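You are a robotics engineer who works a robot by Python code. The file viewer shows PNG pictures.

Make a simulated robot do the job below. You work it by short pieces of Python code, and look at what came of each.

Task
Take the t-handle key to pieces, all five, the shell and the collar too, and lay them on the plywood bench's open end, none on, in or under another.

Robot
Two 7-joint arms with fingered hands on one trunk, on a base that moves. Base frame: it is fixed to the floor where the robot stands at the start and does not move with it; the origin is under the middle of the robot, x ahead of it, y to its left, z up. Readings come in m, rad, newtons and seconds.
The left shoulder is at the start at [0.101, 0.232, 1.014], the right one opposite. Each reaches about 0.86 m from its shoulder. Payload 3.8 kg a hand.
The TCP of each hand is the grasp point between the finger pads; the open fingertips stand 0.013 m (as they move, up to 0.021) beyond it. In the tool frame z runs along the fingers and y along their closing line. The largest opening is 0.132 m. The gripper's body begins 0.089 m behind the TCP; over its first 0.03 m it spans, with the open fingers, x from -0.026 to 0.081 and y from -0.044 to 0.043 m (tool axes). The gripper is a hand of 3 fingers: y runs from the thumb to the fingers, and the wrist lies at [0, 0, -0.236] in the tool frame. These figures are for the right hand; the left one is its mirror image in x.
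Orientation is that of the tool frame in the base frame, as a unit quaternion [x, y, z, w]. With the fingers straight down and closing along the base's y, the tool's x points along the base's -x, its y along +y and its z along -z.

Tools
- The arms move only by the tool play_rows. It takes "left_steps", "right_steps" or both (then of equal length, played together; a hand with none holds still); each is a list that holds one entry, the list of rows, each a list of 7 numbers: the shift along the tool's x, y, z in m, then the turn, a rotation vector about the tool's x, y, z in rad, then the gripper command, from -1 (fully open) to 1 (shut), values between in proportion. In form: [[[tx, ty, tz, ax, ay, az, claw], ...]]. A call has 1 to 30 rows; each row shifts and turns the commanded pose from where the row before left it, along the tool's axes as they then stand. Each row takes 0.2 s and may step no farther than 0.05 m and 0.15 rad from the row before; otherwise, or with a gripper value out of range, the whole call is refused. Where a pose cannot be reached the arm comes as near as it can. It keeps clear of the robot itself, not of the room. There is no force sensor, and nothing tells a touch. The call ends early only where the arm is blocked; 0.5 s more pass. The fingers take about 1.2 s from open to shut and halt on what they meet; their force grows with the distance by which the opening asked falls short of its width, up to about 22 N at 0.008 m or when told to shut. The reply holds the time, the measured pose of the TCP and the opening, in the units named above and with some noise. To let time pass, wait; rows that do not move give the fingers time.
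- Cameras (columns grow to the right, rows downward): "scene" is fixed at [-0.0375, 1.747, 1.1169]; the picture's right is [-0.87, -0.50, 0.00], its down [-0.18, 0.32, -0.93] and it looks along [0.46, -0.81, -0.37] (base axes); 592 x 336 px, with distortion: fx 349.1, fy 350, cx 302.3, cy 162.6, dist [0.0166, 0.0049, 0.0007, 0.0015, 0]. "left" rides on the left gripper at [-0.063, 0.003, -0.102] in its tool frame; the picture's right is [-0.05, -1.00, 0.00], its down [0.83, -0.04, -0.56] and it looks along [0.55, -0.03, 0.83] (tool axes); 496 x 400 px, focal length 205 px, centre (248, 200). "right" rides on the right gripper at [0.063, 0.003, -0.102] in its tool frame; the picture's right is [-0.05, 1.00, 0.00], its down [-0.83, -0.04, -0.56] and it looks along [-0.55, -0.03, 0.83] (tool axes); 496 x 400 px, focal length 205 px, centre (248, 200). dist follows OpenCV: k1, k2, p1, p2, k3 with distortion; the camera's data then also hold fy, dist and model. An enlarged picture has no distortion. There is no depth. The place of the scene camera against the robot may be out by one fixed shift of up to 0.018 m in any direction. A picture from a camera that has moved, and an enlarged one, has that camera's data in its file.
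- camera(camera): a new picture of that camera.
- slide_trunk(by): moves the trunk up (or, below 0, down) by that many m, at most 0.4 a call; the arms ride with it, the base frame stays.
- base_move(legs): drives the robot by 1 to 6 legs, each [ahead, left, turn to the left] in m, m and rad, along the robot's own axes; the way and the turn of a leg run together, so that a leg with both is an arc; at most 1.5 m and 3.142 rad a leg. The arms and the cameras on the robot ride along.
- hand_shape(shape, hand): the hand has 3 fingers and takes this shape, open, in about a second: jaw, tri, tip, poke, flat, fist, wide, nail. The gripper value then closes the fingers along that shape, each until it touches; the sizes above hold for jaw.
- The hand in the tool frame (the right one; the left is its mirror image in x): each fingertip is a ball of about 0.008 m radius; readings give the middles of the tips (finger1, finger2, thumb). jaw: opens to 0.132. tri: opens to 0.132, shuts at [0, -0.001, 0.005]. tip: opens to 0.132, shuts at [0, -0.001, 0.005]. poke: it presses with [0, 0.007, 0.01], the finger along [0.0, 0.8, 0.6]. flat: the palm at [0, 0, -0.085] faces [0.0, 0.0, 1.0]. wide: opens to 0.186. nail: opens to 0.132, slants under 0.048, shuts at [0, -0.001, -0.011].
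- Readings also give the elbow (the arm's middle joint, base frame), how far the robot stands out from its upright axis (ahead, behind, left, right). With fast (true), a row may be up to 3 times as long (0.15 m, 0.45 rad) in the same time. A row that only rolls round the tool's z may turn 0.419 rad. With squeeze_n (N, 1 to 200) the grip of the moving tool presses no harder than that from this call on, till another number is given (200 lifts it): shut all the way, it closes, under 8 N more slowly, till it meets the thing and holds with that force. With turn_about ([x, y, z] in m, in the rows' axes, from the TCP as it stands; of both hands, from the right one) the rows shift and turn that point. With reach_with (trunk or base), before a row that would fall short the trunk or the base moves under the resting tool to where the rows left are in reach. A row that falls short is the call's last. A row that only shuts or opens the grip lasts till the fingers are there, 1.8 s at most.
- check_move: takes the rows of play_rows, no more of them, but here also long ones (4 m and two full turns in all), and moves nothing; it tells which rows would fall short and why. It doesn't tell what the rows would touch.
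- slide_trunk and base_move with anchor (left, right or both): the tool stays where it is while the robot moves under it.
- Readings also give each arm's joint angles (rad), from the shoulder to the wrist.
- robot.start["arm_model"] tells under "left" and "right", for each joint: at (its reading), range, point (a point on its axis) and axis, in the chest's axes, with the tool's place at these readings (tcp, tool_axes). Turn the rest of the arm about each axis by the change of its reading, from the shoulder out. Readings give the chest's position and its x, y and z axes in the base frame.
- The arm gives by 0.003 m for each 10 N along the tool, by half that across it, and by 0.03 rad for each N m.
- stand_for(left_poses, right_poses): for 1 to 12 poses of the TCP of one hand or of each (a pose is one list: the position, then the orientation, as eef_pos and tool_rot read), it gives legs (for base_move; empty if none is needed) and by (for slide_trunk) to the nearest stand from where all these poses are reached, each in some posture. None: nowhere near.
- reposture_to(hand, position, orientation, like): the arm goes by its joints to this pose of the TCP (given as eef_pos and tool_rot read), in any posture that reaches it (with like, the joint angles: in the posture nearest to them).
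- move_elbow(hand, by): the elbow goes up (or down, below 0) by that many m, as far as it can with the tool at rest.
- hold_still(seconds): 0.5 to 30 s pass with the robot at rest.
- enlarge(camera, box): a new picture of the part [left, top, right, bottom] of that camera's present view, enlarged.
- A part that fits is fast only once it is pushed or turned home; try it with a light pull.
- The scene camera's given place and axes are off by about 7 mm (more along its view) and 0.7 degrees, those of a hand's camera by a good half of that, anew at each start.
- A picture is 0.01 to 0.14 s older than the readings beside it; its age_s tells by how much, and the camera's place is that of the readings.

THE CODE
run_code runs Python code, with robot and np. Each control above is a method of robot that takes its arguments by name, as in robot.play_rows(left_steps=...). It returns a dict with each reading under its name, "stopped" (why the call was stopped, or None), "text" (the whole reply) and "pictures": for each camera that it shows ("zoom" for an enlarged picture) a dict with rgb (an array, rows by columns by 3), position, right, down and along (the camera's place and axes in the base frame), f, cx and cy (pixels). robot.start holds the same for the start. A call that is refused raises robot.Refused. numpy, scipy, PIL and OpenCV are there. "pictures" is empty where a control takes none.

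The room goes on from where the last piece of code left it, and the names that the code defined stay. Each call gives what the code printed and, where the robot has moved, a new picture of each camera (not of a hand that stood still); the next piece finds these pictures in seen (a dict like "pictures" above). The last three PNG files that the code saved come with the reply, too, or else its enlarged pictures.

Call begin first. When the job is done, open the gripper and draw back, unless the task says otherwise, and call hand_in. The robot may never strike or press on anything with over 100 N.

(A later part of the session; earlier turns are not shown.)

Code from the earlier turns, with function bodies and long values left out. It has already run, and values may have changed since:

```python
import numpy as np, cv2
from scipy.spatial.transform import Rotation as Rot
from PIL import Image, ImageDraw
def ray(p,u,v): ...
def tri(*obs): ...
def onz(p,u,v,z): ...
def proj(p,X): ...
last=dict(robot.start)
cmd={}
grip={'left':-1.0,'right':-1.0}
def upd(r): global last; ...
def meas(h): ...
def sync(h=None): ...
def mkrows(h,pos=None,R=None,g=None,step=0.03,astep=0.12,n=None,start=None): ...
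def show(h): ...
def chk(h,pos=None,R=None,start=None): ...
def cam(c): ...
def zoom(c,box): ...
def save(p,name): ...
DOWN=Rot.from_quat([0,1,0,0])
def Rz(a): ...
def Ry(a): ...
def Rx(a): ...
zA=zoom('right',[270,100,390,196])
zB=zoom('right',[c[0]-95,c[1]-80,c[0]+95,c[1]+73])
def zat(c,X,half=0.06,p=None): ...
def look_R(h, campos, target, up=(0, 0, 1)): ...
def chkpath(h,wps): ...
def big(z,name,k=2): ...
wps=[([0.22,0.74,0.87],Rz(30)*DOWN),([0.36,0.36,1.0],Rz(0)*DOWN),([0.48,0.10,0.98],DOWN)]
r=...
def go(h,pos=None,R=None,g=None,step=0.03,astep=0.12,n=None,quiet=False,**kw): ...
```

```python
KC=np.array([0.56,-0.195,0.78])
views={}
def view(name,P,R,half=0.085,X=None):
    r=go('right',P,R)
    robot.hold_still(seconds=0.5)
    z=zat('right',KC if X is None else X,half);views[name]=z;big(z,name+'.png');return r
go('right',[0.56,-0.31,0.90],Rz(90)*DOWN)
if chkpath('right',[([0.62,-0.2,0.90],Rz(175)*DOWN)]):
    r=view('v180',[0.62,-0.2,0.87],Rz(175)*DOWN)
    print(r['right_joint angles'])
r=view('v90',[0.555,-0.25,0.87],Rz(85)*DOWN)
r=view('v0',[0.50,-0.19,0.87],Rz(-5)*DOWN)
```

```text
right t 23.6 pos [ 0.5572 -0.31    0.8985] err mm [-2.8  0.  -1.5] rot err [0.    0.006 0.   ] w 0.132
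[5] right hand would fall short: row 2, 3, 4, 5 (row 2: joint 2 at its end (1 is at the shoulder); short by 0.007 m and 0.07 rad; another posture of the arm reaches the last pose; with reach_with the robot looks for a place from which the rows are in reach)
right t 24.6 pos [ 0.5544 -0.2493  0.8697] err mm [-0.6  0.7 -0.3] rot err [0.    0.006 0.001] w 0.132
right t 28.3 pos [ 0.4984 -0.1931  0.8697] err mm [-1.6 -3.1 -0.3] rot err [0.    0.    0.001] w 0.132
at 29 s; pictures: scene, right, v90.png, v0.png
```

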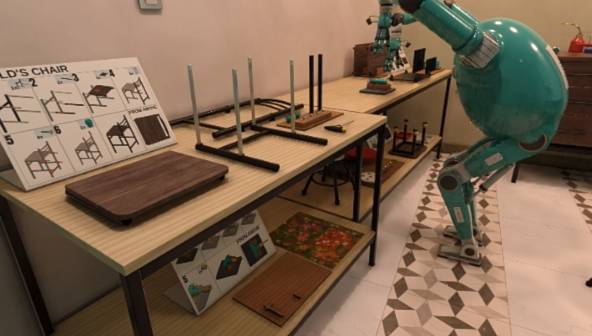

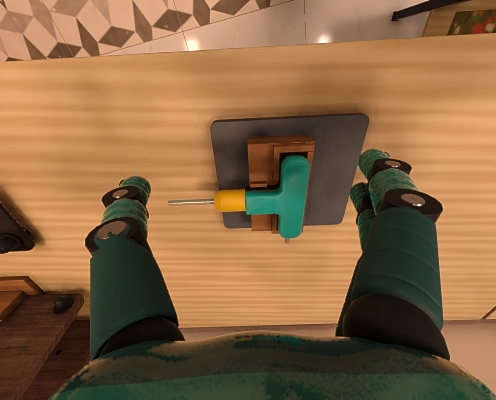

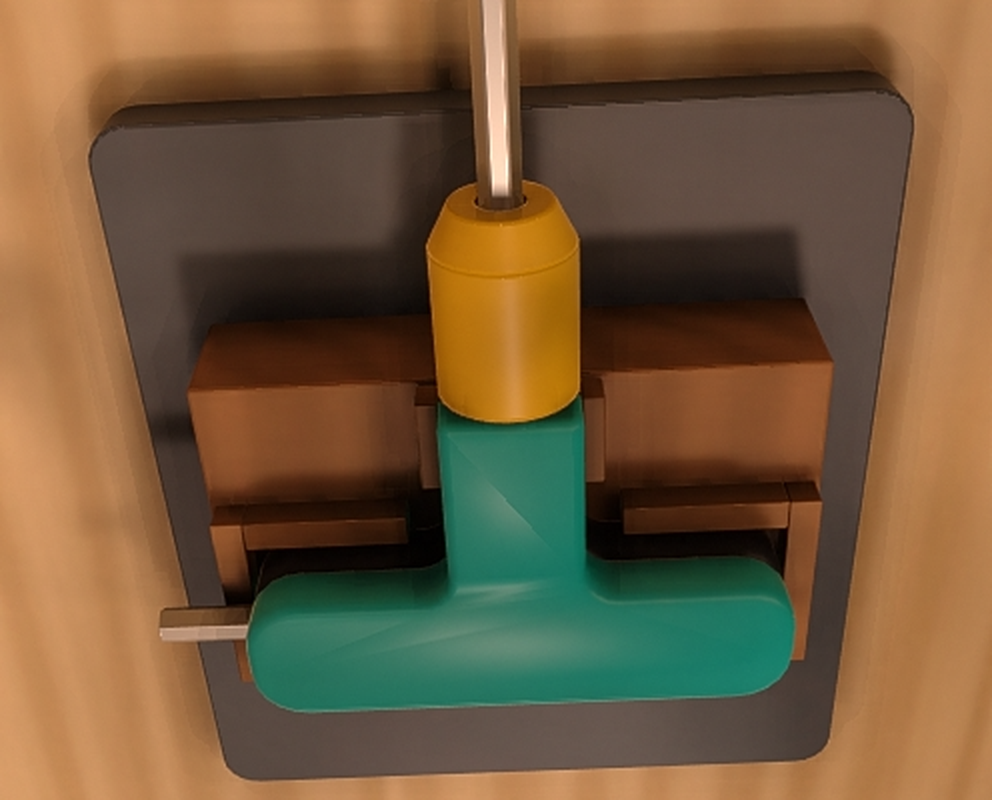

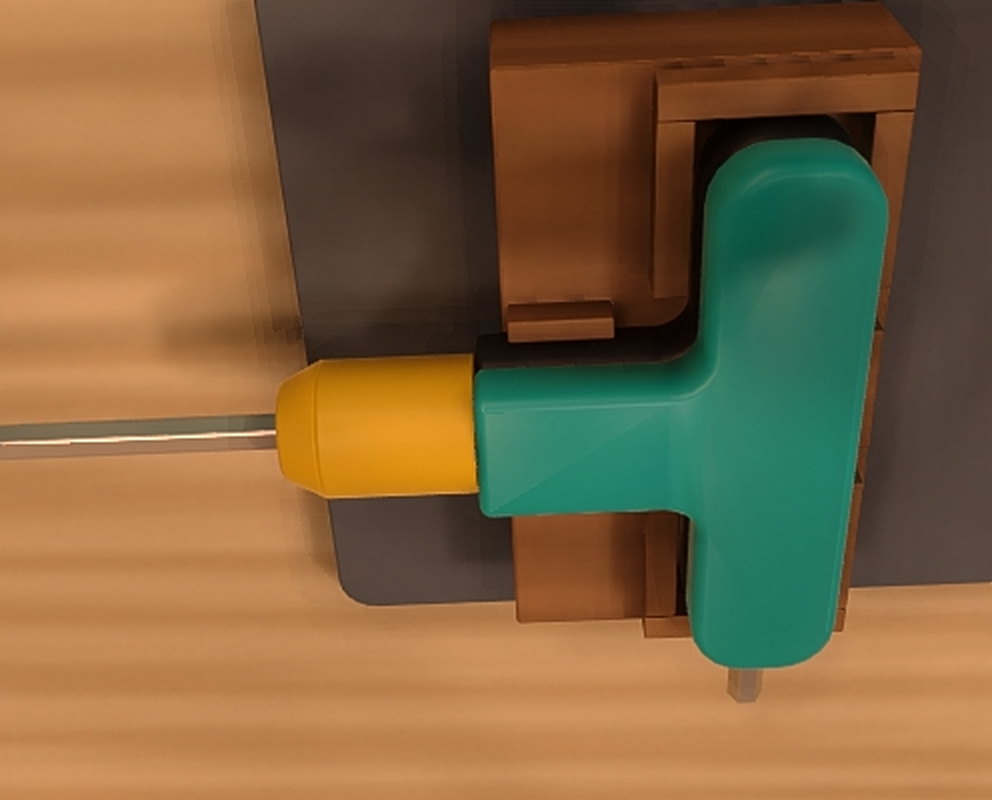

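```python
go('right',[0.51,-0.17,0.90],Rz(-5)*DOWN)
if chkpath('right',[([0.52,-0.11,0.88],Rz(-55)*DOWN)]):
    r=view('vm55',[0.52,-0.11,0.88],Rz(-55)*DOWN)
    print(r['right_joint angles'])
go('right',[0.49,-0.18,0.90],Rz(-5)*DOWN)
Rt=Rz(-5)*Ry(-25)*DOWN
if chkpath('right',[([0.46,-0.18,0.83],Rt)]):
    r=view('vt',[0.46,-0.18,0.83],Rt)
    print(r['right_joint angles'])
```

```text
STOPPED None ['right hand out of reach, approached as far as the arm can: row 2 (row 2: joint 2 at its end (1 is at the shoulder); short by 0.016 m and 0.0 rad)']
right t 29.7 pos [ 0.5049 -0.1799  0.8866] err mm [ -5.1  -9.9 -13.4] rot err [ 0.002 -0.    -0.005] w 0.132
[3] right hand would fall short: row 1, 2, 3 (row 1: joint 2 at its end (1 is at the shoulder); short by 0.024 m and 0.262 rad; another posture of the arm reaches the last pose; with reach_with the robot looks for a place from which the rows are in reach)
right t 30.3 pos [ 0.4907 -0.1796  0.9011] err mm [0.7 0.4 1.1] rot err [ 0.002 -0.002  0.001] w 0.132
[2] right hand would fall short: row 2 (row 2: joint 7 at its end (1 is at the shoulder); short by 0.018 m and 0.105 rad; another posture of the arm reaches the last pose; with reach_with the robot looks for a place from which the rows are in reach)
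at 30 s; pictures: scene, right
```

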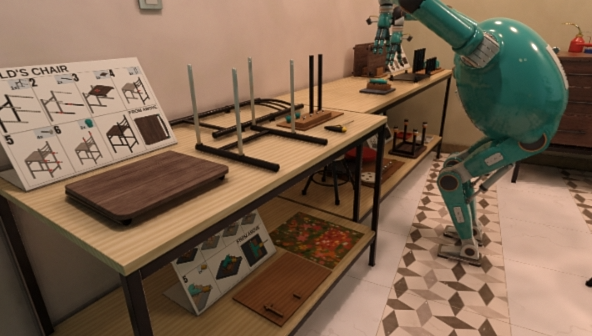

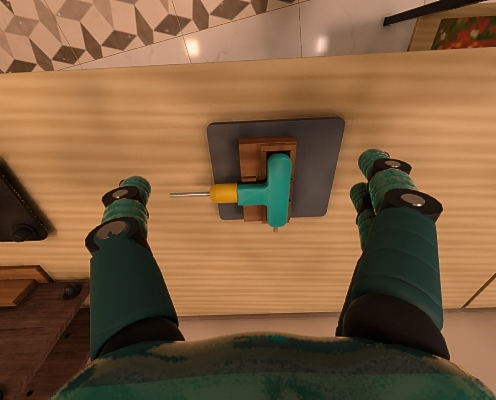

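```python
AM=robot.start['arm_model']
def chest():
    return np.array(last['chest position']),np.array(last['chest axes']).T
def fk(h,q,ch=None,full=False):
    m=AM[h];Rt=np.eye(3);t=np.zeros(3);pts=[]
    for i in range(7):
        a=np.array(m['axis'][i]);a=a/np.linalg.norm(a);p=np.array(m['point'][i])
        pts.append(Rt@p+t)
        Ri=Rot.from_rotvec(a*(q[i]-m['at'][i])).as_matrix()
        t=t+Rt@(p-Ri@p);Rt=Rt@Ri
    pos=Rt@np.array(m['tcp'])+t;Rm=Rt@np.array(m['tool_axes']).T
    cp,cR=ch or chest()
    if full: return cp+cR@pos,Rot.from_matrix(cR@Rm),[cp+cR@p for p in pts]
    return cp+cR@pos,Rot.from_matrix(cR@Rm)
for h in ('left','right'):
    p,R,pts=fk(h,last[h+'_joint angles'],full=True);print(p,meas(h)[0],(R*meas(h)[1].inv()).as_rotvec(),pts[3],last[h+'_elbow'])
r=upd(robot.slide_trunk(by=0.14));print(r['text']);sync()
```

```text
[0.4557 0.1566 0.9839] [0.4555 0.1552 0.983 ] [-0.0031  0.0007  0.0022] [0.288  0.4015 1.1723] [0.2872, 0.3975, 1.1706]
[ 0.4909 -0.1796  0.9008] [ 0.4907 -0.1796  0.9011] [ 0.0014 -0.0012 -0.0003] [ 0.3058 -0.4157  1.1276] [0.3086, -0.415, 1.128]
time: 32.5
left_eef_pos: [0.4108, 0.1577, 1.2277]
left_tool_rot: [-0.007, 0.992, -0.006, 0.125]
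left_gripper_width: 0.1318
left_shape: jaw
left_fingertips: [[-0.0125, 0.0745, 0.0052], [0.0121, 0.0737, 0.0057], [-0.0005, -0.0748, 0.0044]]
left_joint angles: [-0.475, 2.56, 1.541, 1.674, -1.014, 1.7, -0.503]
left_elbow: [0.2041, 0.404, 1.3613]
right_eef_pos: [0.4708, -0.1809, 1.1372]
right_tool_rot: [0.041, 0.994, 0.005, 0.101]
right_gripper_width: 0.132
right_shape: jaw
right_fingertips: [[0.0132, 0.0739, 0.0051], [-0.0118, 0.0736, 0.005], [-0.0001, -0.0752, 0.0043]]
right_joint angles: [-0.752, 2.562, 1.559, 1.667, -1.18, 1.574, 2.627]
right_elbow: [0.2363, -0.4108, 1.3183]
trunk travel left (down, up): [-0.44, 0.042]
robot x, y, heading: [0.0044, -0.0028, -0.004]
stands out: [0.499, 0.28, 0.473, 0.485]
chest position: [0.0157, 0.0006, 1.1449]
chest axes: [[0.9551, 0.0, -0.2964], [0.0, 1.0, 0.0001], [0.2964, -0.0001, 0.9551]]
the left hand was carried 0.045 m aside
the right hand was carried 0.019 m aside
at 33 s; pictures: scene, right, left
```

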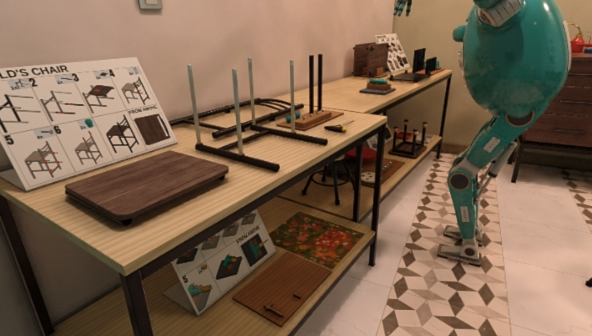

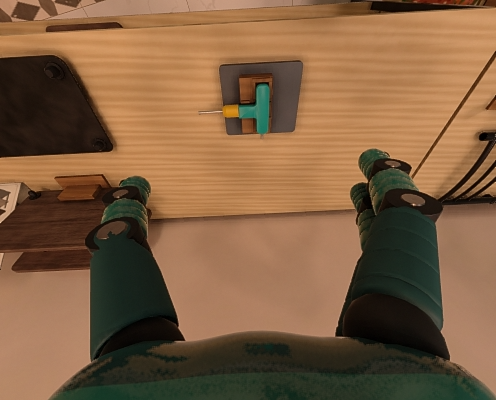

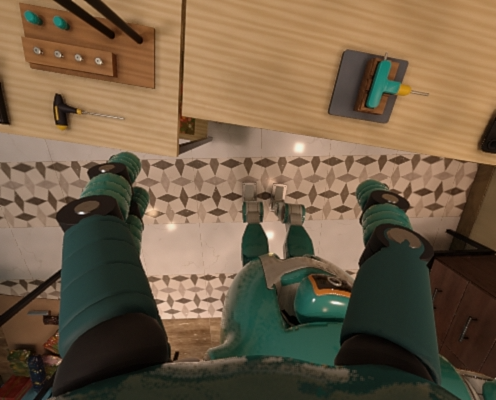

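```python
from scipy.optimize import least_squares
def ik(h,P,R,q0,ch=None,w=0.02):
    rg=np.array(AM[h]['range']);mid=rg.mean(1);half=(rg[:,1]-rg[:,0])/2
    def f(q):
        p,Rq=fk(h,q,ch)
        return np.r_[(p-P)*10,(Rq*R.inv()).as_rotvec()*2,w*((q-mid)/half)**3]
    s=least_squares(f,np.clip(q0,rg[:,0]+1e-3,rg[:,1]-1e-3),bounds=(rg[:,0],rg[:,1]),max_nfev=60)
    q=s.x;e=np.linalg.norm(f(q)[:6]);mg=np.min(np.minimum(q-rg[:,0],rg[:,1]-q))
    return q,e,mg
rng=np.random.default_rng(0)
def iks(h,P,R,n=12,ch=None,pr=True):
    rg=np.array(AM[h]['range']);out=[]
    for i in range(n):
        q0=rng.uniform(rg[:,0],rg[:,1])*0.8 if i else np.array(last[h+'_joint angles'])
        q,e,mg=ik(h,np.array(P),R,q0,ch)
        if e<0.01 and not any(np.abs(q-o[0]).max()<0.2 for o in out): out.append((q,mg))
    out.sort(key=lambda o:-o[1])
    if pr:
        for q,mg in out: print('  ',np.round(q,2),'margin %.2f'%mg,'elbow',np.round(fk(h,q,ch,True)[2][3],2))
    return out
for yaw in (-95,-5,85,175):
    print('right',yaw);iks('right',[0.555,-0.22,0.79],Rz(yaw)*DOWN)
for yaw in (-95,-5,85,175):
    print('left',yaw);iks('left',[0.56,-0.12,0.79],Rz(yaw)*DOWN)
```

```text
right -95
   [ 1.6   0.96 -1.53  1.41 -1.55  1.21 -2.26] margin 0.75 elbow [ 0.34 -0.4   1.13]
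   [ 1.49  0.95 -1.34  1.41  1.48 -1.32  0.88] margin 0.69 elbow [ 0.33 -0.4   1.1 ]
   [ 1.33  0.89 -1.06  1.4   1.31 -1.48  0.85] margin 0.53 elbow [ 0.32 -0.4   1.06]
   [ 1.24 -0.26  0.88  1.4  -0.73 -1.9  -0.35] margin 0.11 elbow [ 0.29 -0.11  0.95]
   [ 1.96 -0.3   2.14  1.4  -1.51 -1.27 -0.65] margin 0.10 elbow [ 0.33 -0.05  1.12]
right -5
   [ 1.53  0.95 -1.41  1.41  1.52 -1.28 -0.69] margin 0.73 elbow [ 0.33 -0.4   1.11]
   [ 1.37  0.91 -1.13  1.41  1.36 -1.43 -0.71] margin 0.57 elbow [ 0.32 -0.41  1.07]
   [ 1.61  0.96 -1.55  1.41 -1.54  1.2   2.46] margin 0.55 elbow [ 0.34 -0.4   1.13]
   [ 1.99 -0.29  2.2   1.4   1.59  1.23  0.92] margin 0.12 elbow [ 0.33 -0.05  1.13]
   [ 1.67 -0.39  1.63  1.41  1.92  1.54  0.98] margin 0.01 elbow [ 0.31 -0.05  1.04]
right 85
   [ 1.61  0.96 -1.53  1.41 -1.55  1.21  0.89] margin 0.80 elbow [ 0.34 -0.4   1.13]
   [ 1.47  0.94 -1.3   1.41 -1.68  1.34  0.88] margin 0.67 elbow [ 0.33 -0.41  1.1 ]
   [ 1.99 -0.29  2.2   1.4   1.59  1.23 -0.65] margin 0.12 elbow [ 0.33 -0.05  1.13]
   [ 1.96 -0.3   2.15  1.4  -1.52 -1.26  2.49] margin 0.10 elbow [ 0.33 -0.05  1.12]
   [ 1.52 -0.38  1.38  1.41 -1.08 -1.67  2.6 ] margin 0.02 elbow [ 0.3  -0.07  1.01]
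   [ 1.69 -0.39  1.68  1.41 -1.25 -1.52  2.54] margin 0.02 elbow [ 0.31 -0.05  1.05]
right 175
   [ 1.61  0.96 -1.53  1.41 -1.55  1.21 -0.69] margin 0.80 elbow [ 0.34 -0.4   1.13]
   [ 1.52  0.95 -1.38  1.41  1.51 -1.3   2.45] margin 0.55 elbow [ 0.33 -0.4   1.11]
   [ 1.33  0.89 -1.05  1.4   1.31 -1.48  2.42] margin 0.53 elbow [ 0.32 -0.4   1.06]
   [ 1.25 -0.27  0.91  1.4  -0.76 -1.88  1.2 ] margin 0.12 elbow [ 0.29 -0.11  0.96]
   [ 1.77 -0.37  1.81  1.41  1.82  1.45 -2.19] margin 0.03 elbow [ 0.31 -0.05  1.07]
   [ 1.5  -0.38  1.35  1.41  2.08  1.68 -2.1 ] margin 0.03 elbow [ 0.3  -0.07  1.01]
left -95
left -5
left 85
left 175
at 33 s; pictures: none, as the robot has not moved
```

```python
def repost(h,P,R,like):
    q,e,mg=ik(h,np.array(P),R,np.array(like));print(np.round(q,2),e,mg)
    r=upd(robot.reposture_to(hand=h,position=[float(x) for x in P],orientation=[float(x) for x in R.as_quat()],like=[float(x) for x in q]))
    cmd[h]=(np.array(P,float),R);show(h);print(r['stopped'],r[h+'_joint angles'],r[h+'_elbow'],r['chest position'])
    return r
r=repost('right',[0.52,-0.27,1.0],Rz(85)*DOWN,[1.6,0.96,-1.53,1.41,-1.55,1.21,0.89])
```

```text
[ 2.01  1.29 -1.58  1.64 -1.27  1.48  0.83] 7.301372238628454e-05 0.5259533574717834
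right t 38.5 pos [ 0.5198 -0.2699  0.9992] err mm [-0.2  0.1 -0.8] rot err [-0.004  0.004  0.001] w 0.132
None [1.95, 1.276, -1.518, 1.628, -1.297, 1.508, 0.836] [0.2803, -0.4525, 1.2479] [0.0136, -0.0, 1.1472]
at 38 s; pictures: scene, right
```

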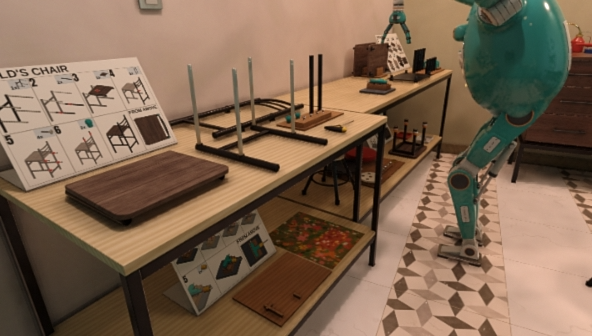

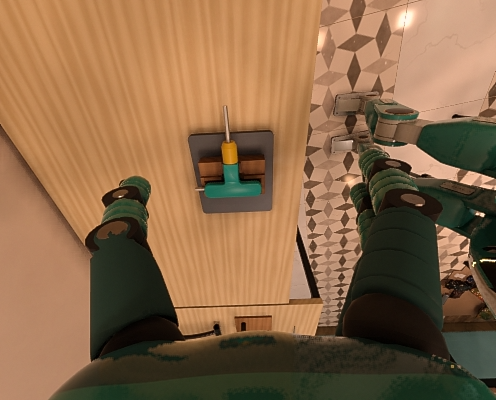

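```python
def view(name,P,R,half=0.085,X=None):
    if not chkpath('right',[(P,R)]): return
    r=go('right',P,R,astep=0.14)
    upd(robot.hold_still(seconds=0.5))
    z=zat('right',KC if X is None else X,half);views[name]=z;z['tool']=meas('right');big(z,name+'.png');print(r['right_joint angles']);return r
view('v180',[0.61,-0.2,0.88],Rz(175)*DOWN)
view('v265',[0.56,-0.11,0.87],Rz(262)*DOWN)
go('right',[0.56,-0.19,0.90],Rz(175)*DOWN,astep=0.14)
go('right',[0.50,-0.19,0.90],Rz(30)*DOWN,astep=0.14)
view('vt',[0.47,-0.19,0.82],Rz(10)*Ry(-30)*DOWN)
```

```text
[6] every row is in reach
right t 41.5 pos [ 0.6109 -0.2001  0.8815] err mm [ 0.9 -0.1  1.5] rot err [0.002 0.002 0.001] w 0.132
[1.751, 0.843, -1.478, 1.131, -1.436, 1.393, -0.836]
[6] every row is in reach
right t 44.6 pos [ 0.5618 -0.1084  0.87  ] err mm [1.8 1.6 0. ] rot err [-0.002 -0.001  0.002] w 0.132
[1.768, 0.768, -1.461, 1.354, -1.497, 1.388, -2.049]
right t 47.7 pos [ 0.5604 -0.1897  0.899 ] err mm [ 0.4  0.3 -1. ] rot err [-0.    -0.    -0.005] w 0.132
right t 51.9 pos [ 0.4998 -0.1903  0.9001] err mm [-0.2 -0.3  0.1] rot err [-0.002 -0.001  0.002] w 0.132
[3] every row is in reach
right t 53.4 pos [ 0.4707 -0.1897  0.8207] err mm [0.7 0.3 0.7] rot err [-0.004  0.001  0.003] w 0.132
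[1.454, 1.248, -1.511, 2.25, -2.426, 1.094, 3.002]
at 54 s; pictures: scene, right, v180.png, v265.png, vt.png
```

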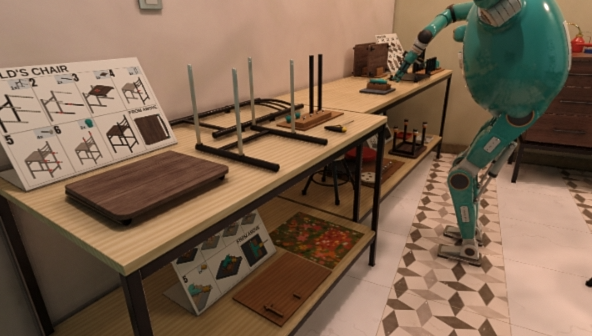

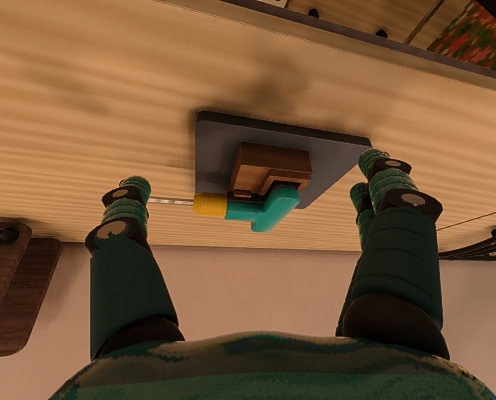

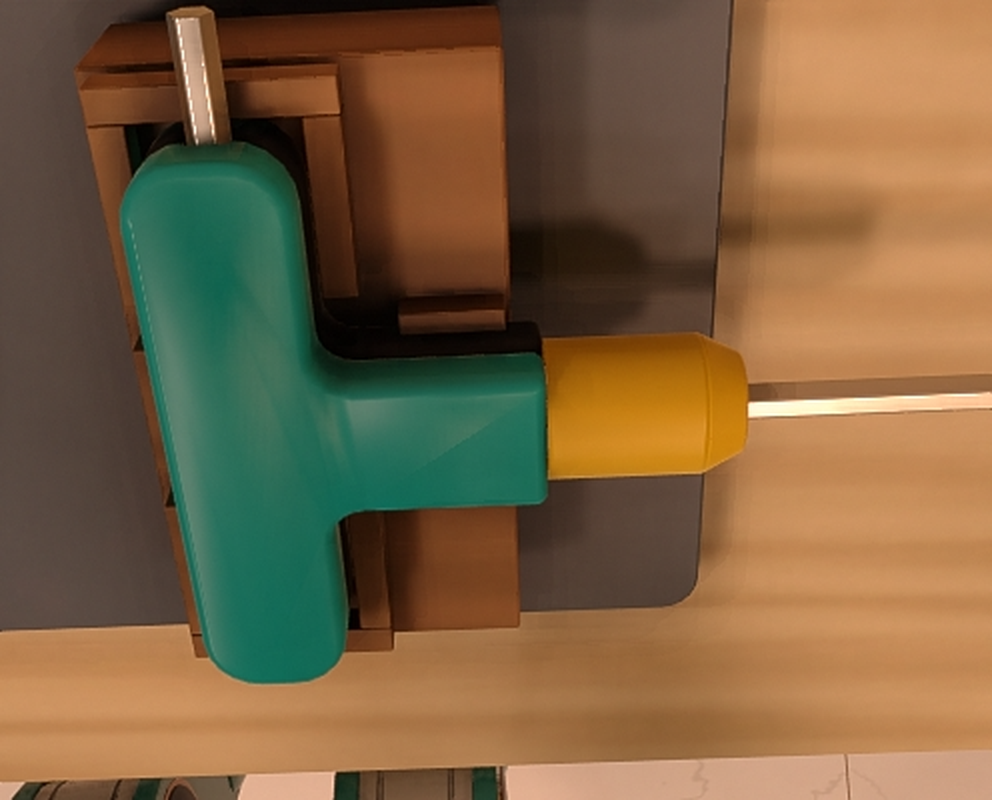

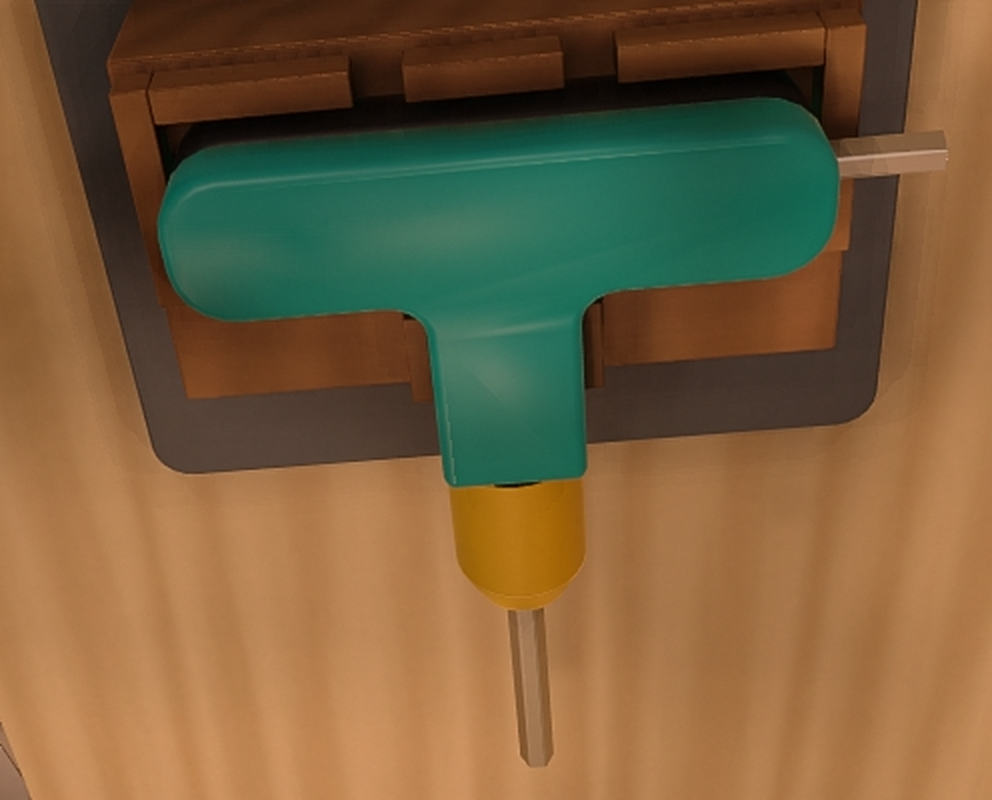

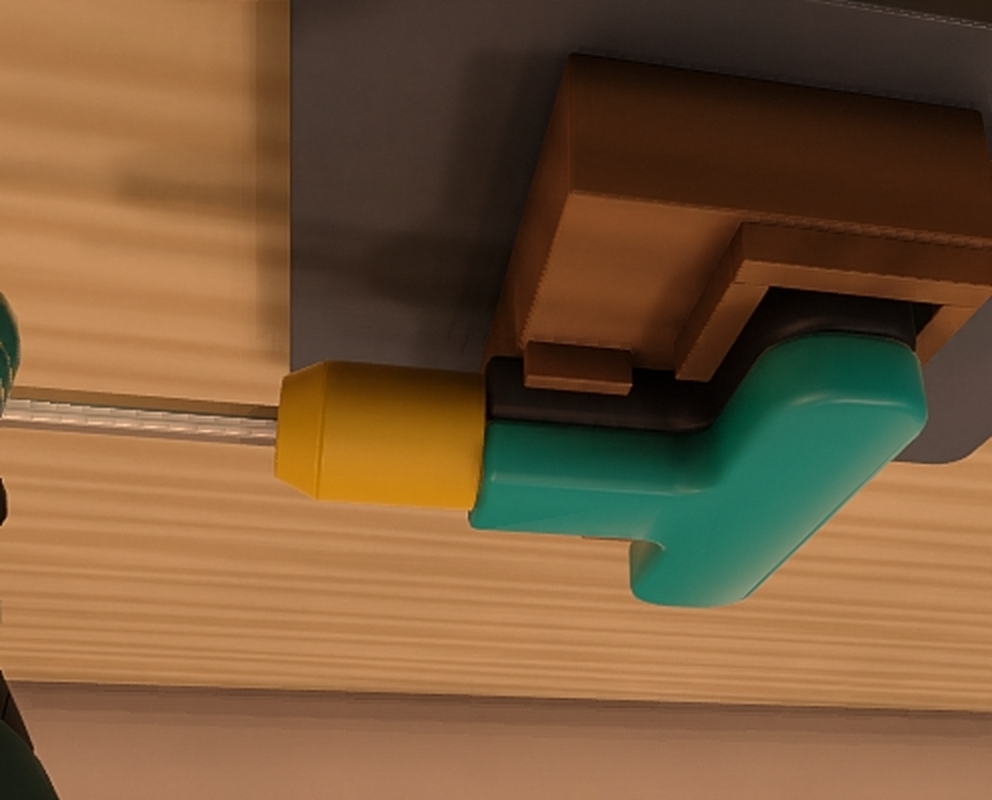

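```python
obs={'v0':dict(BNF=(491,69),BFF=(517,621),bNF=(492,20),WNF=(659,86),WNB=(919,71),WFF=(645,637),WFB=(843,630)),
'v90':dict(BNF=(833,361),BFF=(189,390),bNF=(804,298),bFF=(211,325),WNF=(820,501),WFF=(212,526),WNB=(803,659),WFB=(241,681),ST=(161,624)),
'v180':dict(BFF=(501,46),BNF=(519,626),bFF=(498,6),WFF=(337,76),WFB=(81,89),WNF=(393,650),WNB=(196,657),ST=(191,13)),
'v265':dict(BNF=(188,398),BFF=(835,347),WNB=(111,94),WFB=(866,25),WFF=(848,250),WNF=(163,306),ST=(945,150)),
'vt':dict(BNF=(573,191),bNF=(571,54),WNF=(745,259))}
def corr(p,c):
    # c: rotvec(3), shift(3) in the camera's own axes
    C=np.stack([p['right'],p['down'],p['along']],1)
    C2=C@Rot.from_rotvec(c[:3]).as_matrix()
    q=dict(p);q['position']=np.array(p['position'])+C@c[3:6];q['right'],q['down'],q['along']=C2.T
    return q
print({k:(v['along'],v['f'],v['cx'],v['cy']) for k,v in views.items()})
names=sorted({n for o in obs.values() for n in o});vn=list(obs)
X0=np.array([tri(*[(views[v],obs[v][n][0]/2,obs[v][n][1]/2) for v in vn if n in obs[v]])[0] for n in names])
def res(x):
    c=x[:6];d=x[6:6+6*len(vn)].reshape(-1,6);X=x[6+6*len(vn):].reshape(-1,3);o=[]
    for i,v in enumerate(vn):
        p=corr(views[v],c+d[i])
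        for n,uv in obs[v].items(): o+=list((proj(p,X[names.index(n)])-np.array(uv)/2)/0.8)
    return np.r_[o,c[:3]/0.007,c[3:]/0.004,(d[:,:3]/0.002).ravel(),(d[:,3:]/0.0005).ravel()]
s=least_squares(res,np.r_[np.zeros(6+6*len(vn)),X0.ravel()],x_scale=0.001)
CR=s.x[:6];XX=dict(zip(names,s.x[6+6*len(vn):].reshape(-1,3)))
print(CR,s.cost);print(np.round(s.fun[:70],1))
cov=np.linalg.inv(s.jac.T@s.jac);print(np.sqrt(np.diag(cov))[:6],np.sqrt(np.diag(cov))[-3:])
for n,x0 in zip(names,X0): print(n,XX[n],x0)
```

```text
{'v90': (array([ 0.0723,  0.5504, -0.8317]), 651.1, 244.8, 228.6), 'v0': (array([ 0.5521, -0.0748, -0.8305]), 656.3, 246.4, 211.2), 'v180': (array([-0.5496,  0.0784, -0.8318]), 673.7, 233.2, 247.6), 'v265': (array([-0.1074, -0.5463, -0.8307]), 706.5, 206.7, 144.9), 'vt': (array([ 0.8866,  0.1295, -0.444 ]), 626.3, 306.0, 204.6)}
[ 0.0006  0.0018  0.0016 -0.0025  0.004  -0.0035] 9.792381165194476
[ 0.1 -0.6  0.4  0.5 -0.7 -0.1 -0.2 -0.4  0.4  0.2 -0.2  0.3 -0.1  0.1
 -0.5  0.6 -0.7 -0.6 -0.3  0.6 -0.1 -0.1  0.   0.  -0.5 -0.4 -0.1 -0.1
  1.2 -0.4  0.9  0.5  0.1  0.7  0.   0.3 -0.1  0.1 -0.1  0.7 -0.2  0.1
 -0.2 -0.6  0.4 -0.2 -0.1 -1.1  0.4  0.2 -0.3 -0.5 -0.3  0.1  0.9  0.1
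  0.1 -0.4 -0.   0.3 -0.4  0.5 -0.3 -0.2  0.1 -0.2  0.2  0.3  0.1  0.3]
[0.003  0.0043 0.0057 0.001  0.0013 0.0033] [0.0009 0.0005 0.0019]
BFF [ 0.6165 -0.2007  0.7798] [ 0.6169 -0.2006  0.7726]
BNF [ 0.5044 -0.1903  0.78  ] [ 0.5041 -0.1898  0.7743]
ST [ 0.6307 -0.1583  0.7917] [ 0.631  -0.1584  0.7841]
WFB [ 0.621  -0.1382  0.787 ] [ 0.6213 -0.1374  0.7801]
WFF [ 0.6175 -0.1762  0.787 ] [ 0.6178 -0.1758  0.78  ]
WNB [ 0.5113 -0.128   0.787 ] [ 0.5105 -0.1275  0.7803]
WNF [ 0.508  -0.166   0.7871] [ 0.5076 -0.1655  0.7815]
bFF [ 0.6166 -0.2007  0.7557] [ 0.6158 -0.2018  0.7479]
bNF [ 0.5044 -0.1902  0.7558] [ 0.503  -0.1892  0.7519]
at 54 s; pictures: none, as the robot has not moved
```

```python
dV=s.x[6:6+6*len(vn)].reshape(-1,6)
V={v:corr(views[v],CR+dV[i]) for i,v in enumerate(vn)}
ex=(XX['BFF']-XX['BNF']+XX['WFB']-XX['WNB']+XX['WFF']-XX['WNF']);ex[2]=0;ex/=np.linalg.norm(ex)
ez=np.array([0,0,1.]);ey=np.cross(ez,ex);YAW=np.degrees(np.arctan2(ex[1],ex[0]))
O=(XX['WFB']+XX['WNB']+XX['WFF']+XX['WNF'])/4;O[2]=0
print(O,YAW)
def toO(X): d=np.array(X)-O;return np.array([d@ex,d@ey,d[2]])
def W(x,y,z): return O+x*ex+y*ey+z*ez
for n in names: print(n,toO(XX[n]))
def oz(v,u,w,z): return toO(onz(V[v],u/2,w/2,z))
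za=0.792
print('collar sides v90',oz('v90',427,300,za),oz('v90',580,300,za))
print('collar v0 front,chamfer,back',oz('v0',276,432,za),oz('v0',321,362,za-0.004),oz('v0',477,420,za+0.01))
print('collar v180',oz('v180',749,400,za),oz('v180',547,400,za+0.01))
print('blade v90',oz('v90',470,5,za),oz('v90',517,5,za),oz('v90',477,180,za),oz('v90',521,180,za))
print('blade v265',oz('v265',510,615,za),oz('v265',545,615,za),oz('v265',537,760,za))
print('tips',toO(tri((corr(zA,CR),33,213),(corr(zB,CR),90,218),(V['v265'],537/2,760/2))[0]))
print('stem top corners',toO(tri((V['v0'],486/2,411/2),(V['vt'],487/2,481/2),(V['v265'],455/2,482/2))[0]))
print('seam', toO(tri((V['v0'],478/2,371/2),(V['vt'],488/2,421/2))[0]))
print('stem sides v90',oz('v90',441,480,0.80),oz('v90',585,480,0.80))
print('bar sides v0',oz('v0',703,280,0.797),oz('v0',880,300,0.802))
print('bar ends v90',oz('v90',248,640,0.802),oz('v90',795,625,0.802))
print('plate',oz('v90',95,140,.7557),oz('v90',910,105,.7557),oz('v90',232,775,.7557),oz('v90',825,755,.7557))
print('plate bottom',oz('v90',875,72,.7457),oz('v90',880,90,.7557))
```

```text
[ 0.5645 -0.1521  0.    ] -5.344372637402833
BFF [ 0.0563 -0.0436  0.7798]
BNF [-0.0562 -0.0436  0.78  ]
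ST [ 0.0665 -0.      0.7917]
WFB [0.055  0.0191 0.787 ]
WFF [ 0.055  -0.0191  0.787 ]
WNB [-0.0552  0.0191  0.787 ]
WNF [-0.0549 -0.0191  0.7871]
bFF [ 0.0564 -0.0435  0.7557]
bNF [-0.0563 -0.0436  0.7558]
collar sides v90 [ 0.0123 -0.0651  0.792 ] [-0.0118 -0.0639  0.792 ]
collar v0 front,chamfer,back [ 0.0003 -0.0826  0.792 ] [-0.0106 -0.0741  0.788 ] [-0.0071 -0.0482  0.802 ]
collar v180 [ 0.0002 -0.0828  0.792 ] [ 0.0074 -0.0488  0.802 ]
blade v90 [ 0.0031 -0.1101  0.792 ] [-0.0034 -0.1098  0.792 ] [ 0.0034 -0.0846  0.792 ] [-0.0032 -0.0843  0.792 ]
blade v265 [-0.0031 -0.0907  0.792 ] [ 0.0034 -0.0913  0.792 ] [-0.0002 -0.1329  0.792 ]
tips [ 0.0008 -0.1351  0.7903]
stem top corners [-0.0098 -0.0474  0.8033]
seam [-0.0107 -0.0482  0.7933]
stem sides v90 [ 0.0118 -0.036   0.8   ] [-0.0119 -0.0348  0.8   ]
bar sides v0 [-0.0276 -0.0128  0.797 ] [-0.0256  0.013   0.802 ]
bar ends v90 [ 0.0483 -0.0046  0.802 ] [-0.0488 -0.0031  0.802 ]
plate [ 0.0707 -0.0808  0.7557] [-0.0715 -0.0802  0.7557] [0.0715 0.0792 0.7557] [-0.0723  0.0799  0.7557]
plate bottom [-0.0676 -0.083   0.7457] [-0.0659 -0.0831  0.7557]
at 54 s; pictures: none, as the robot has not moved
```

```python
RC=Rz(YAW+90)*DOWN
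go('right',[0.48,-0.2,0.90],Rz(30)*DOWN)
r=go('right',W(0,-0.064,0.88),RC);print(r['right_joint angles'])
pics=[]
for sh in ('tip','tri','jaw'):
    r=upd(robot.hand_shape(shape=sh,hand='right'));print(sh,r['right_fingertips'])
    for g in (0.3,0.65,1.0):
        r=go('right',g=g,quiet=True);print('  ',g,r['right_gripper_width'],r['right_fingertips'])
        if g==0.65: pics.append(cam('right')['rgb'])
    grip['right']=-1
save(np.hstack(pics),'a.png')
pShut=zoom('right',[178,130,318,243]);big(pShut,'b.png');pShut['tool']=meas('right');pShut['tips']=r['right_fingertips']
```

```text
right t 55.5 pos [ 0.4796 -0.199   0.9019] err mm [-0.4  1.   1.9] rot err [0.    0.006 0.002] w 0.132
right t 57.5 pos [ 0.5581 -0.2165  0.8798] err mm [-0.4 -0.7 -0.2] rot err [ 0.004  0.001 -0.   ] w 0.132
[1.682, 1.023, -1.391, 1.464, -1.506, 1.408, 0.897]
tip [[0.0132, 0.0739, 0.0051], [-0.0118, 0.0736, 0.005], [-0.0001, -0.0752, 0.0043]]
   0.3 0.0479 [[0.0127, 0.0314, 0.0052], [-0.0114, 0.031, 0.005], [-0.0004, -0.0343, 0.0043]]
   0.65 0.0221 [[0.012, 0.0186, 0.0053], [-0.012, 0.0189, 0.0057], [-0.0007, -0.0191, 0.0041]]
   1.0 0.0002 [[0.0122, 0.0034, 0.0047], [-0.0124, 0.004, 0.0035], [0.0007, -0.004, 0.0034]]
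tri [[0.0121, 0.0716, 0.0065], [-0.0111, 0.0721, 0.0072], [-0.0007, -0.0702, 0.0067]]
   0.3 0.0449 [[0.0123, 0.0304, 0.005], [-0.0114, 0.0304, 0.0057], [-0.0002, -0.0321, 0.0043]]
   0.65 0.022 [[0.0124, 0.0164, 0.0038], [-0.0118, 0.0161, 0.0042], [0.0, -0.0152, 0.0017]]
   1.0 0.0001 [[0.0121, 0.0031, 0.0053], [-0.0128, 0.003, 0.0053], [-0.0001, -0.0053, 0.0028]]
jaw [[0.0113, 0.0668, 0.0079], [-0.0118, 0.0667, 0.0078], [-0.0002, -0.0691, 0.0055]]
   0.3 0.0471 [[0.0123, 0.0308, 0.0054], [-0.0121, 0.0303, 0.005], [-0.0005, -0.0327, 0.0037]]
   0.65 0.0214 [[0.0117, 0.0183, 0.0054], [-0.0125, 0.0189, 0.0052], [0.0003, -0.0177, 0.0037]]
   1.0 0.0 [[0.0122, 0.0039, 0.0036], [-0.0117, 0.0041, 0.004], [-0.0001, -0.0037, 0.0022]]
at 75 s; pictures: scene, right, a.png, b.png
```

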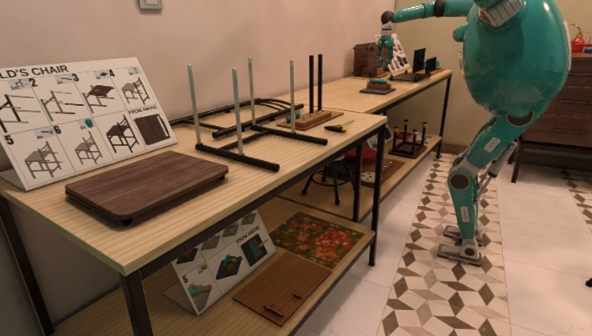

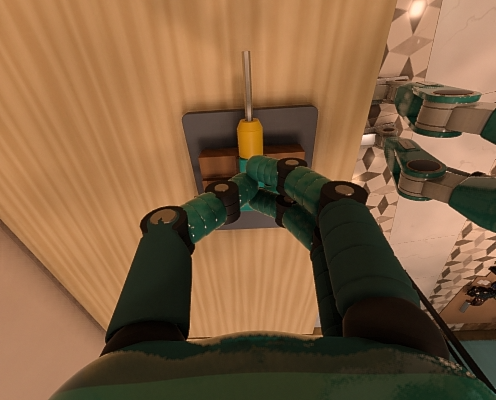

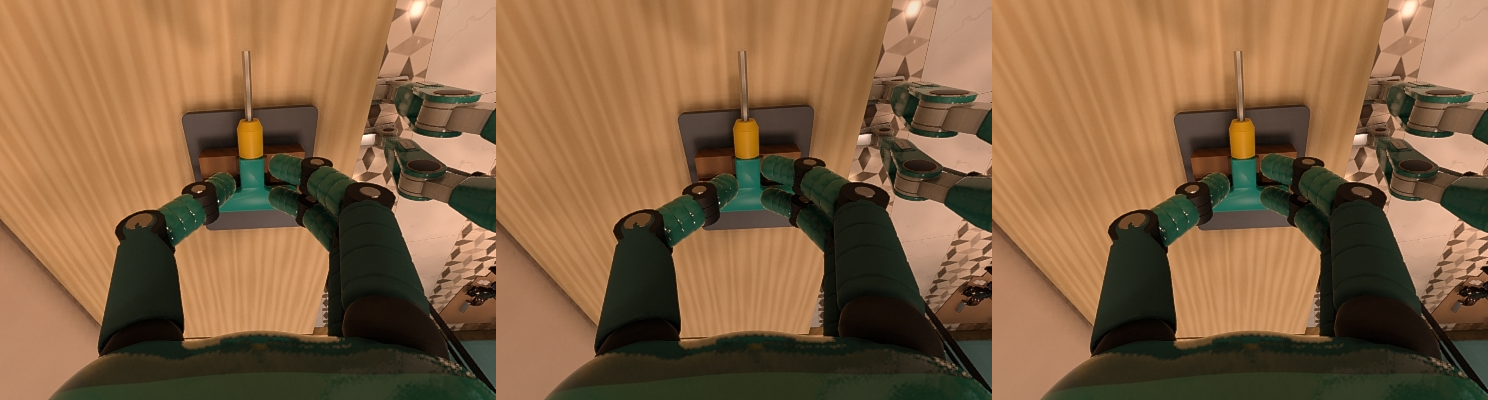

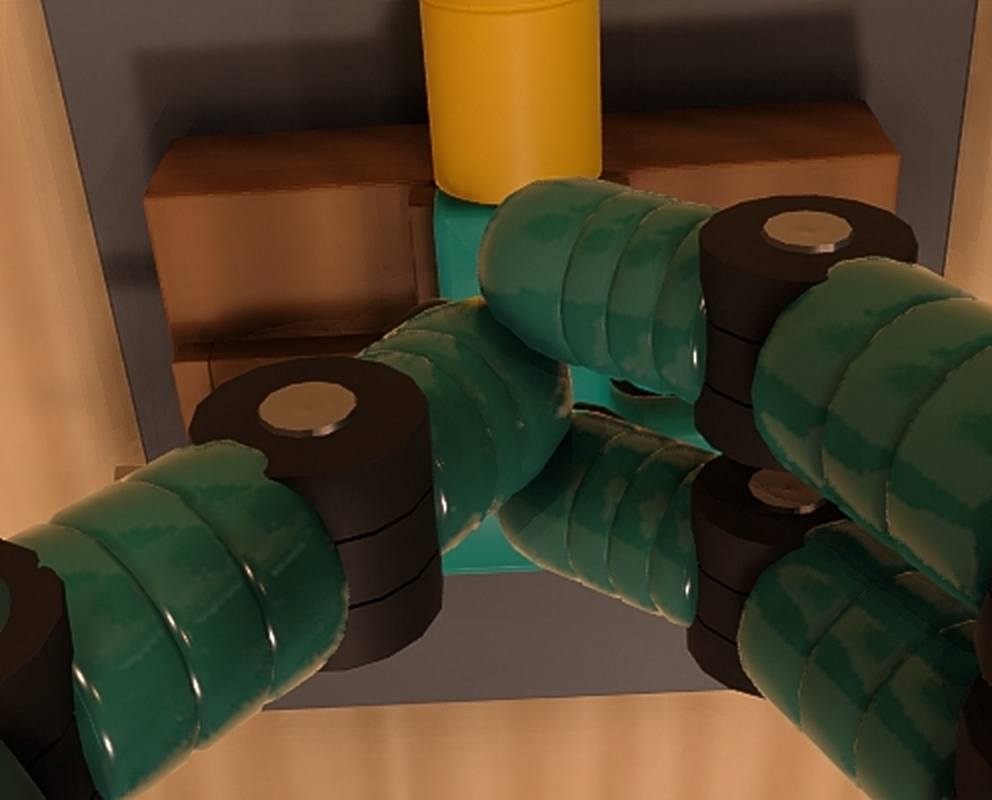

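```python
def overlay(p,name,lines=(),balls=(),k=2,c=None):
    q=corr(p,CR if c is None else c)
    im=Image.fromarray(p['rgb']).resize((p['rgb'].shape[1]*k,p['rgb'].shape[0]*k),Image.LANCZOS);d=ImageDraw.Draw(im)
    for L in lines:
        d.line([tuple(proj(q,X)*k) for X in L],fill=(255,0,255),width=1)
    for X,rad in balls:
        a=X-q['position'];dist=np.linalg.norm(a);a/=dist;u=np.cross(a,[0.3,0.5,0.1]);u/=np.linalg.norm(u);v=np.cross(a,u)
        d.line([tuple(proj(q,X+rad*(u*np.cos(t)+v*np.sin(t)))*k) for t in np.linspace(0,2*np.pi,40)],fill=(255,255,0),width=1)
    im.save(name)
def tipsW(h):
    p,R=meas(h);return [p+R.apply(t) for t in last[h+'_fingertips']]
def model():
    L=[[W(-.0563,-.0436,.78),W(.0563,-.0436,.78)],[W(-.055,-.0191,.787),W(-.055,.0191,.787),W(.055,.0191,.787),W(.055,-.0191,.787)]]
    for y in (-0.0485,-0.075): L.append([W(.0115*np.cos(t),y,.792+.0115*np.sin(t)) for t in np.linspace(0,2*np.pi,30)])
    L.append([W(0,-0.135,.792),W(0,0,.792),W(.0665,0,.792)])
    return L
r=go('right',g=0.4);upd(robot.hold_still(seconds=0.5))
z=zoom('right',[168,110,328,239]);overlay(z,'a.png',model(),[(t,0.008) for t in tipsW('right')])
print(last['right_fingertips'])
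```

```text
right t 76.6 pos [ 0.5578 -0.2168  0.88  ] err mm [-0.7 -1.   0. ] rot err [ 0.003 -0.    -0.003] w 0.0385
[[0.0115, 0.0275, 0.0051], [-0.012, 0.0271, 0.0056], [0.0003, -0.0284, 0.0047]]
at 77 s; pictures: scene, right, a.png
```

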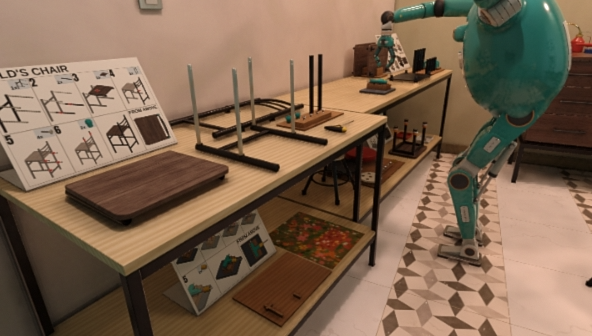

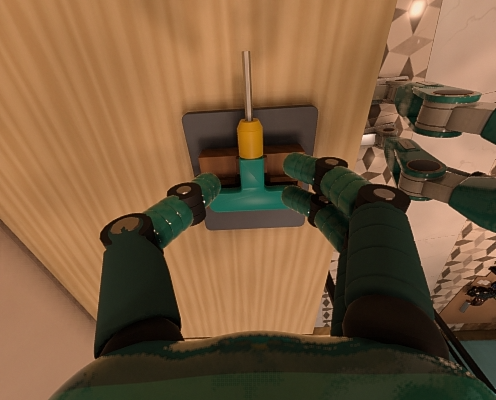

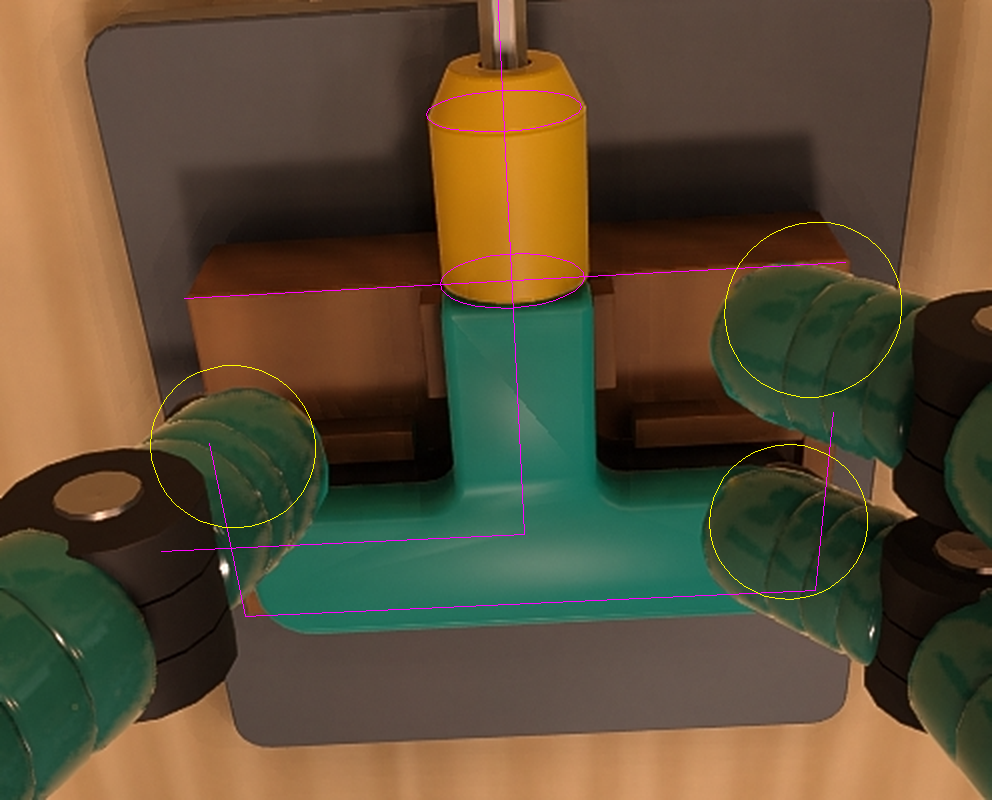

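```python
def settle(h,tol=0.0006,n=3):
    # remove the steady position error by small extra rows
    for i in range(n):
        p,R=meas(h);e=cmd[h][0]-p;er=(R.inv()*cmd[h][1]).as_rotvec()
        if np.linalg.norm(e)<tol and np.linalg.norm(er)<0.004: break
        upd(robot.play_rows(**{h+'_steps':[[[*map(float,R.inv().apply(e)),*map(float,er),grip[h]]]]}))
    show(h)
go('right',W(0,-0.022,0.84),RC,g=0.9)
go('right',W(0,-0.022,0.823),step=0.008);settle('right')
log=[]
for z in np.arange(0.821,0.8075,-0.001):
    r=go('right',W(0,-0.022,z),quiet=True)
    p=meas('right')[0];t=np.array(r['right_fingertips'])
    print('%.4f'%z,np.round(toO(p),4),'dz %.1f'%((p[2]-z)*1000),t[:,2],t[:,1])
    if p[2]-z+0.005-t[:,2].mean()>0.003: break
z=zoom('right',[168,110,328,239]);overlay(z,'a.png',model(),[(t,0.008) for t in tipsW('right')])
```

```text
right t 78.0 pos [ 0.5629 -0.1751  0.8409] err mm [ 0.5 -1.1  0.9] rot err [ 0.001  0.001 -0.003] w 0.0118
right t 79.1 pos [ 0.5636 -0.1733  0.8233] err mm [1.2 0.7 0.3] rot err [ 0.003 -0.    -0.003] w 0.0077
right t 80.8 pos [ 0.5632 -0.1749  0.8244] err mm [ 0.8 -0.9  1.4] rot err [-0.003 -0.006 -0.001] w 0.0077
0.8210 [ 0.     -0.0225  0.8213] dz 0.3 [0.0058 0.0055 0.0037] [ 0.0105  0.0112 -0.0124]
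0.8200 [-0.0005 -0.0218  0.8193] dz -0.7 [0.0058 0.0055 0.0037] [ 0.0105  0.0112 -0.0124]
0.8190 [-0.     -0.0218  0.8182] dz -0.8 [0.0058 0.0055 0.0037] [ 0.0105  0.0112 -0.0124]
0.8180 [ 0.0003 -0.0222  0.8182] dz 0.2 [0.0058 0.0055 0.0037] [ 0.0105  0.0112 -0.0124]
0.8170 [ 0.0003 -0.0222  0.8182] dz 1.2 [0.0058 0.0055 0.0037] [ 0.0105  0.0112 -0.0124]
0.8160 [ 0.0001 -0.0222  0.8181] dz 2.1 [0.0058 0.0055 0.0037] [ 0.0105  0.0112 -0.0124]
0.8150 [ 0.0003 -0.0223  0.8183] dz 3.3 [0.0058 0.0055 0.0037] [ 0.0105  0.0112 -0.0124]
at 84 s; pictures: scene, right, a.png
```

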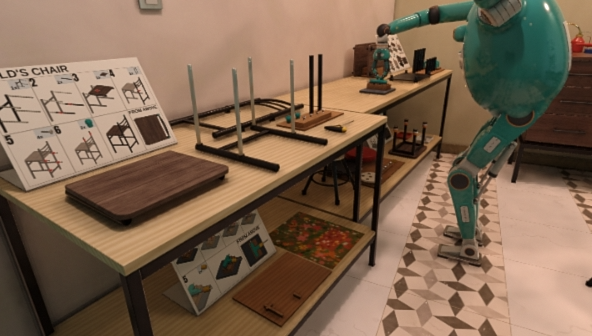

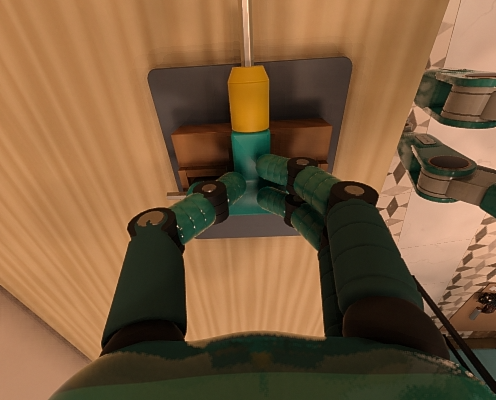

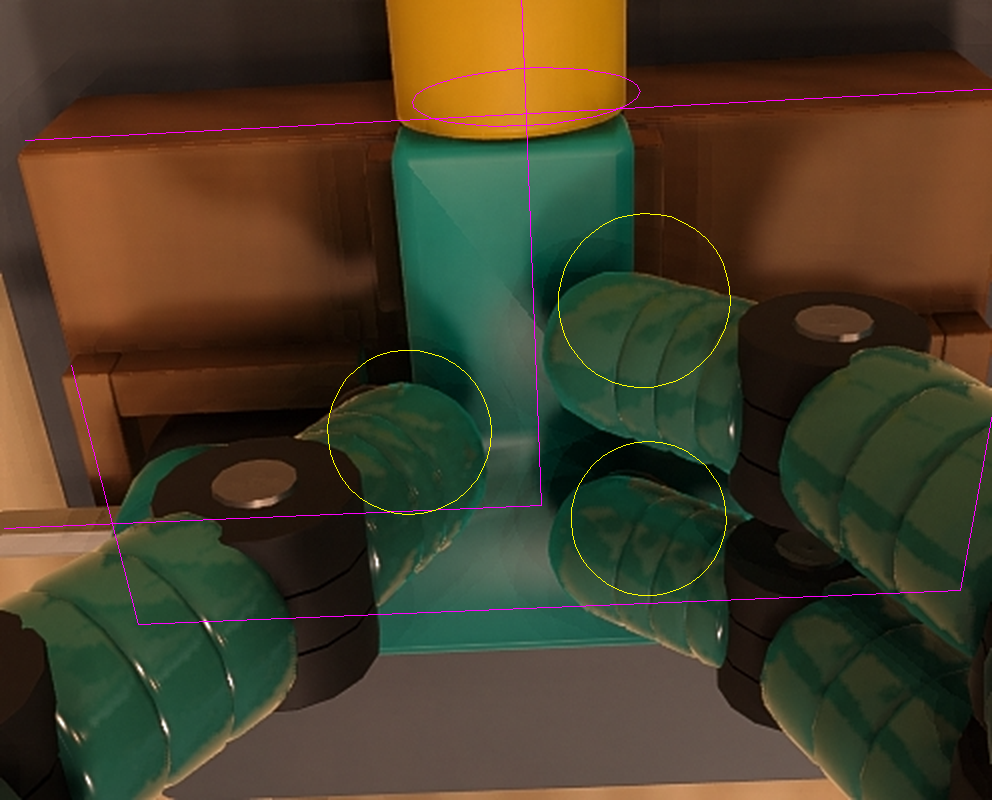

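```python
ims=[]
for z in (0.828,0.824,0.820,0.816,0.812,0.820,0.828):
    r=go('right',W(0,-0.022,z),quiet=True)
    p,R=meas('right');t=np.array(r['right_fingertips'])
    print('%.4f'%z,np.round(toO(p),4),'dz %.1f'%((p[2]-z)*1000),t[:,2],t[:,1],np.round((R*RC.inv()).as_rotvec(),3))
    zz=zoom('right',[168,110,328,239]);overlay(zz,'t.png',model(),[(t,0.008) for t in tipsW('right')],k=1);ims.append(np.array(Image.open('t.png')))
save(np.vstack([np.hstack(ims[:3]),np.hstack(ims[3:6])]),'a.png')
```

```text
0.8280 [ 0.     -0.0224  0.8291] dz 1.1 [0.0045 0.005  0.0037] [ 0.012   0.0126 -0.0124] [-0.005 -0.007  0.001]
0.8240 [ 0.0002 -0.023   0.8238] dz -0.2 [0.0046 0.0048 0.0037] [ 0.0118  0.0116 -0.0124] [-0.005 -0.007 -0.   ]
0.8200 [ 0.0004 -0.0228  0.8205] dz 0.5 [0.0046 0.0048 0.0037] [ 0.0118  0.0116 -0.0124] [-0.005 -0.007 -0.   ]
0.8160 [-0.0005 -0.023   0.8178] dz 1.8 [0.0046 0.0048 0.0037] [ 0.0118  0.0116 -0.0124] [-0.005 -0.007 -0.   ]
0.8120 [-0.0005 -0.0234  0.8179] dz 5.9 [0.0046 0.0036 0.0037] [ 0.0102  0.0099 -0.0124] [-0.    -0.008 -0.   ]
0.8200 [ 0.0008 -0.0223  0.819 ] dz -1.0 [0.0054 0.0061 0.0037] [ 0.0112  0.0114 -0.0124] [-0.003 -0.008 -0.   ]
0.8280 [-0.0005 -0.022   0.8273] dz -0.7 [0.0048 0.0045 0.0037] [ 0.0115  0.0116 -0.0124] [-0.    -0.006  0.001]
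at 88 s; pictures: scene, right, t.png, a.png
```

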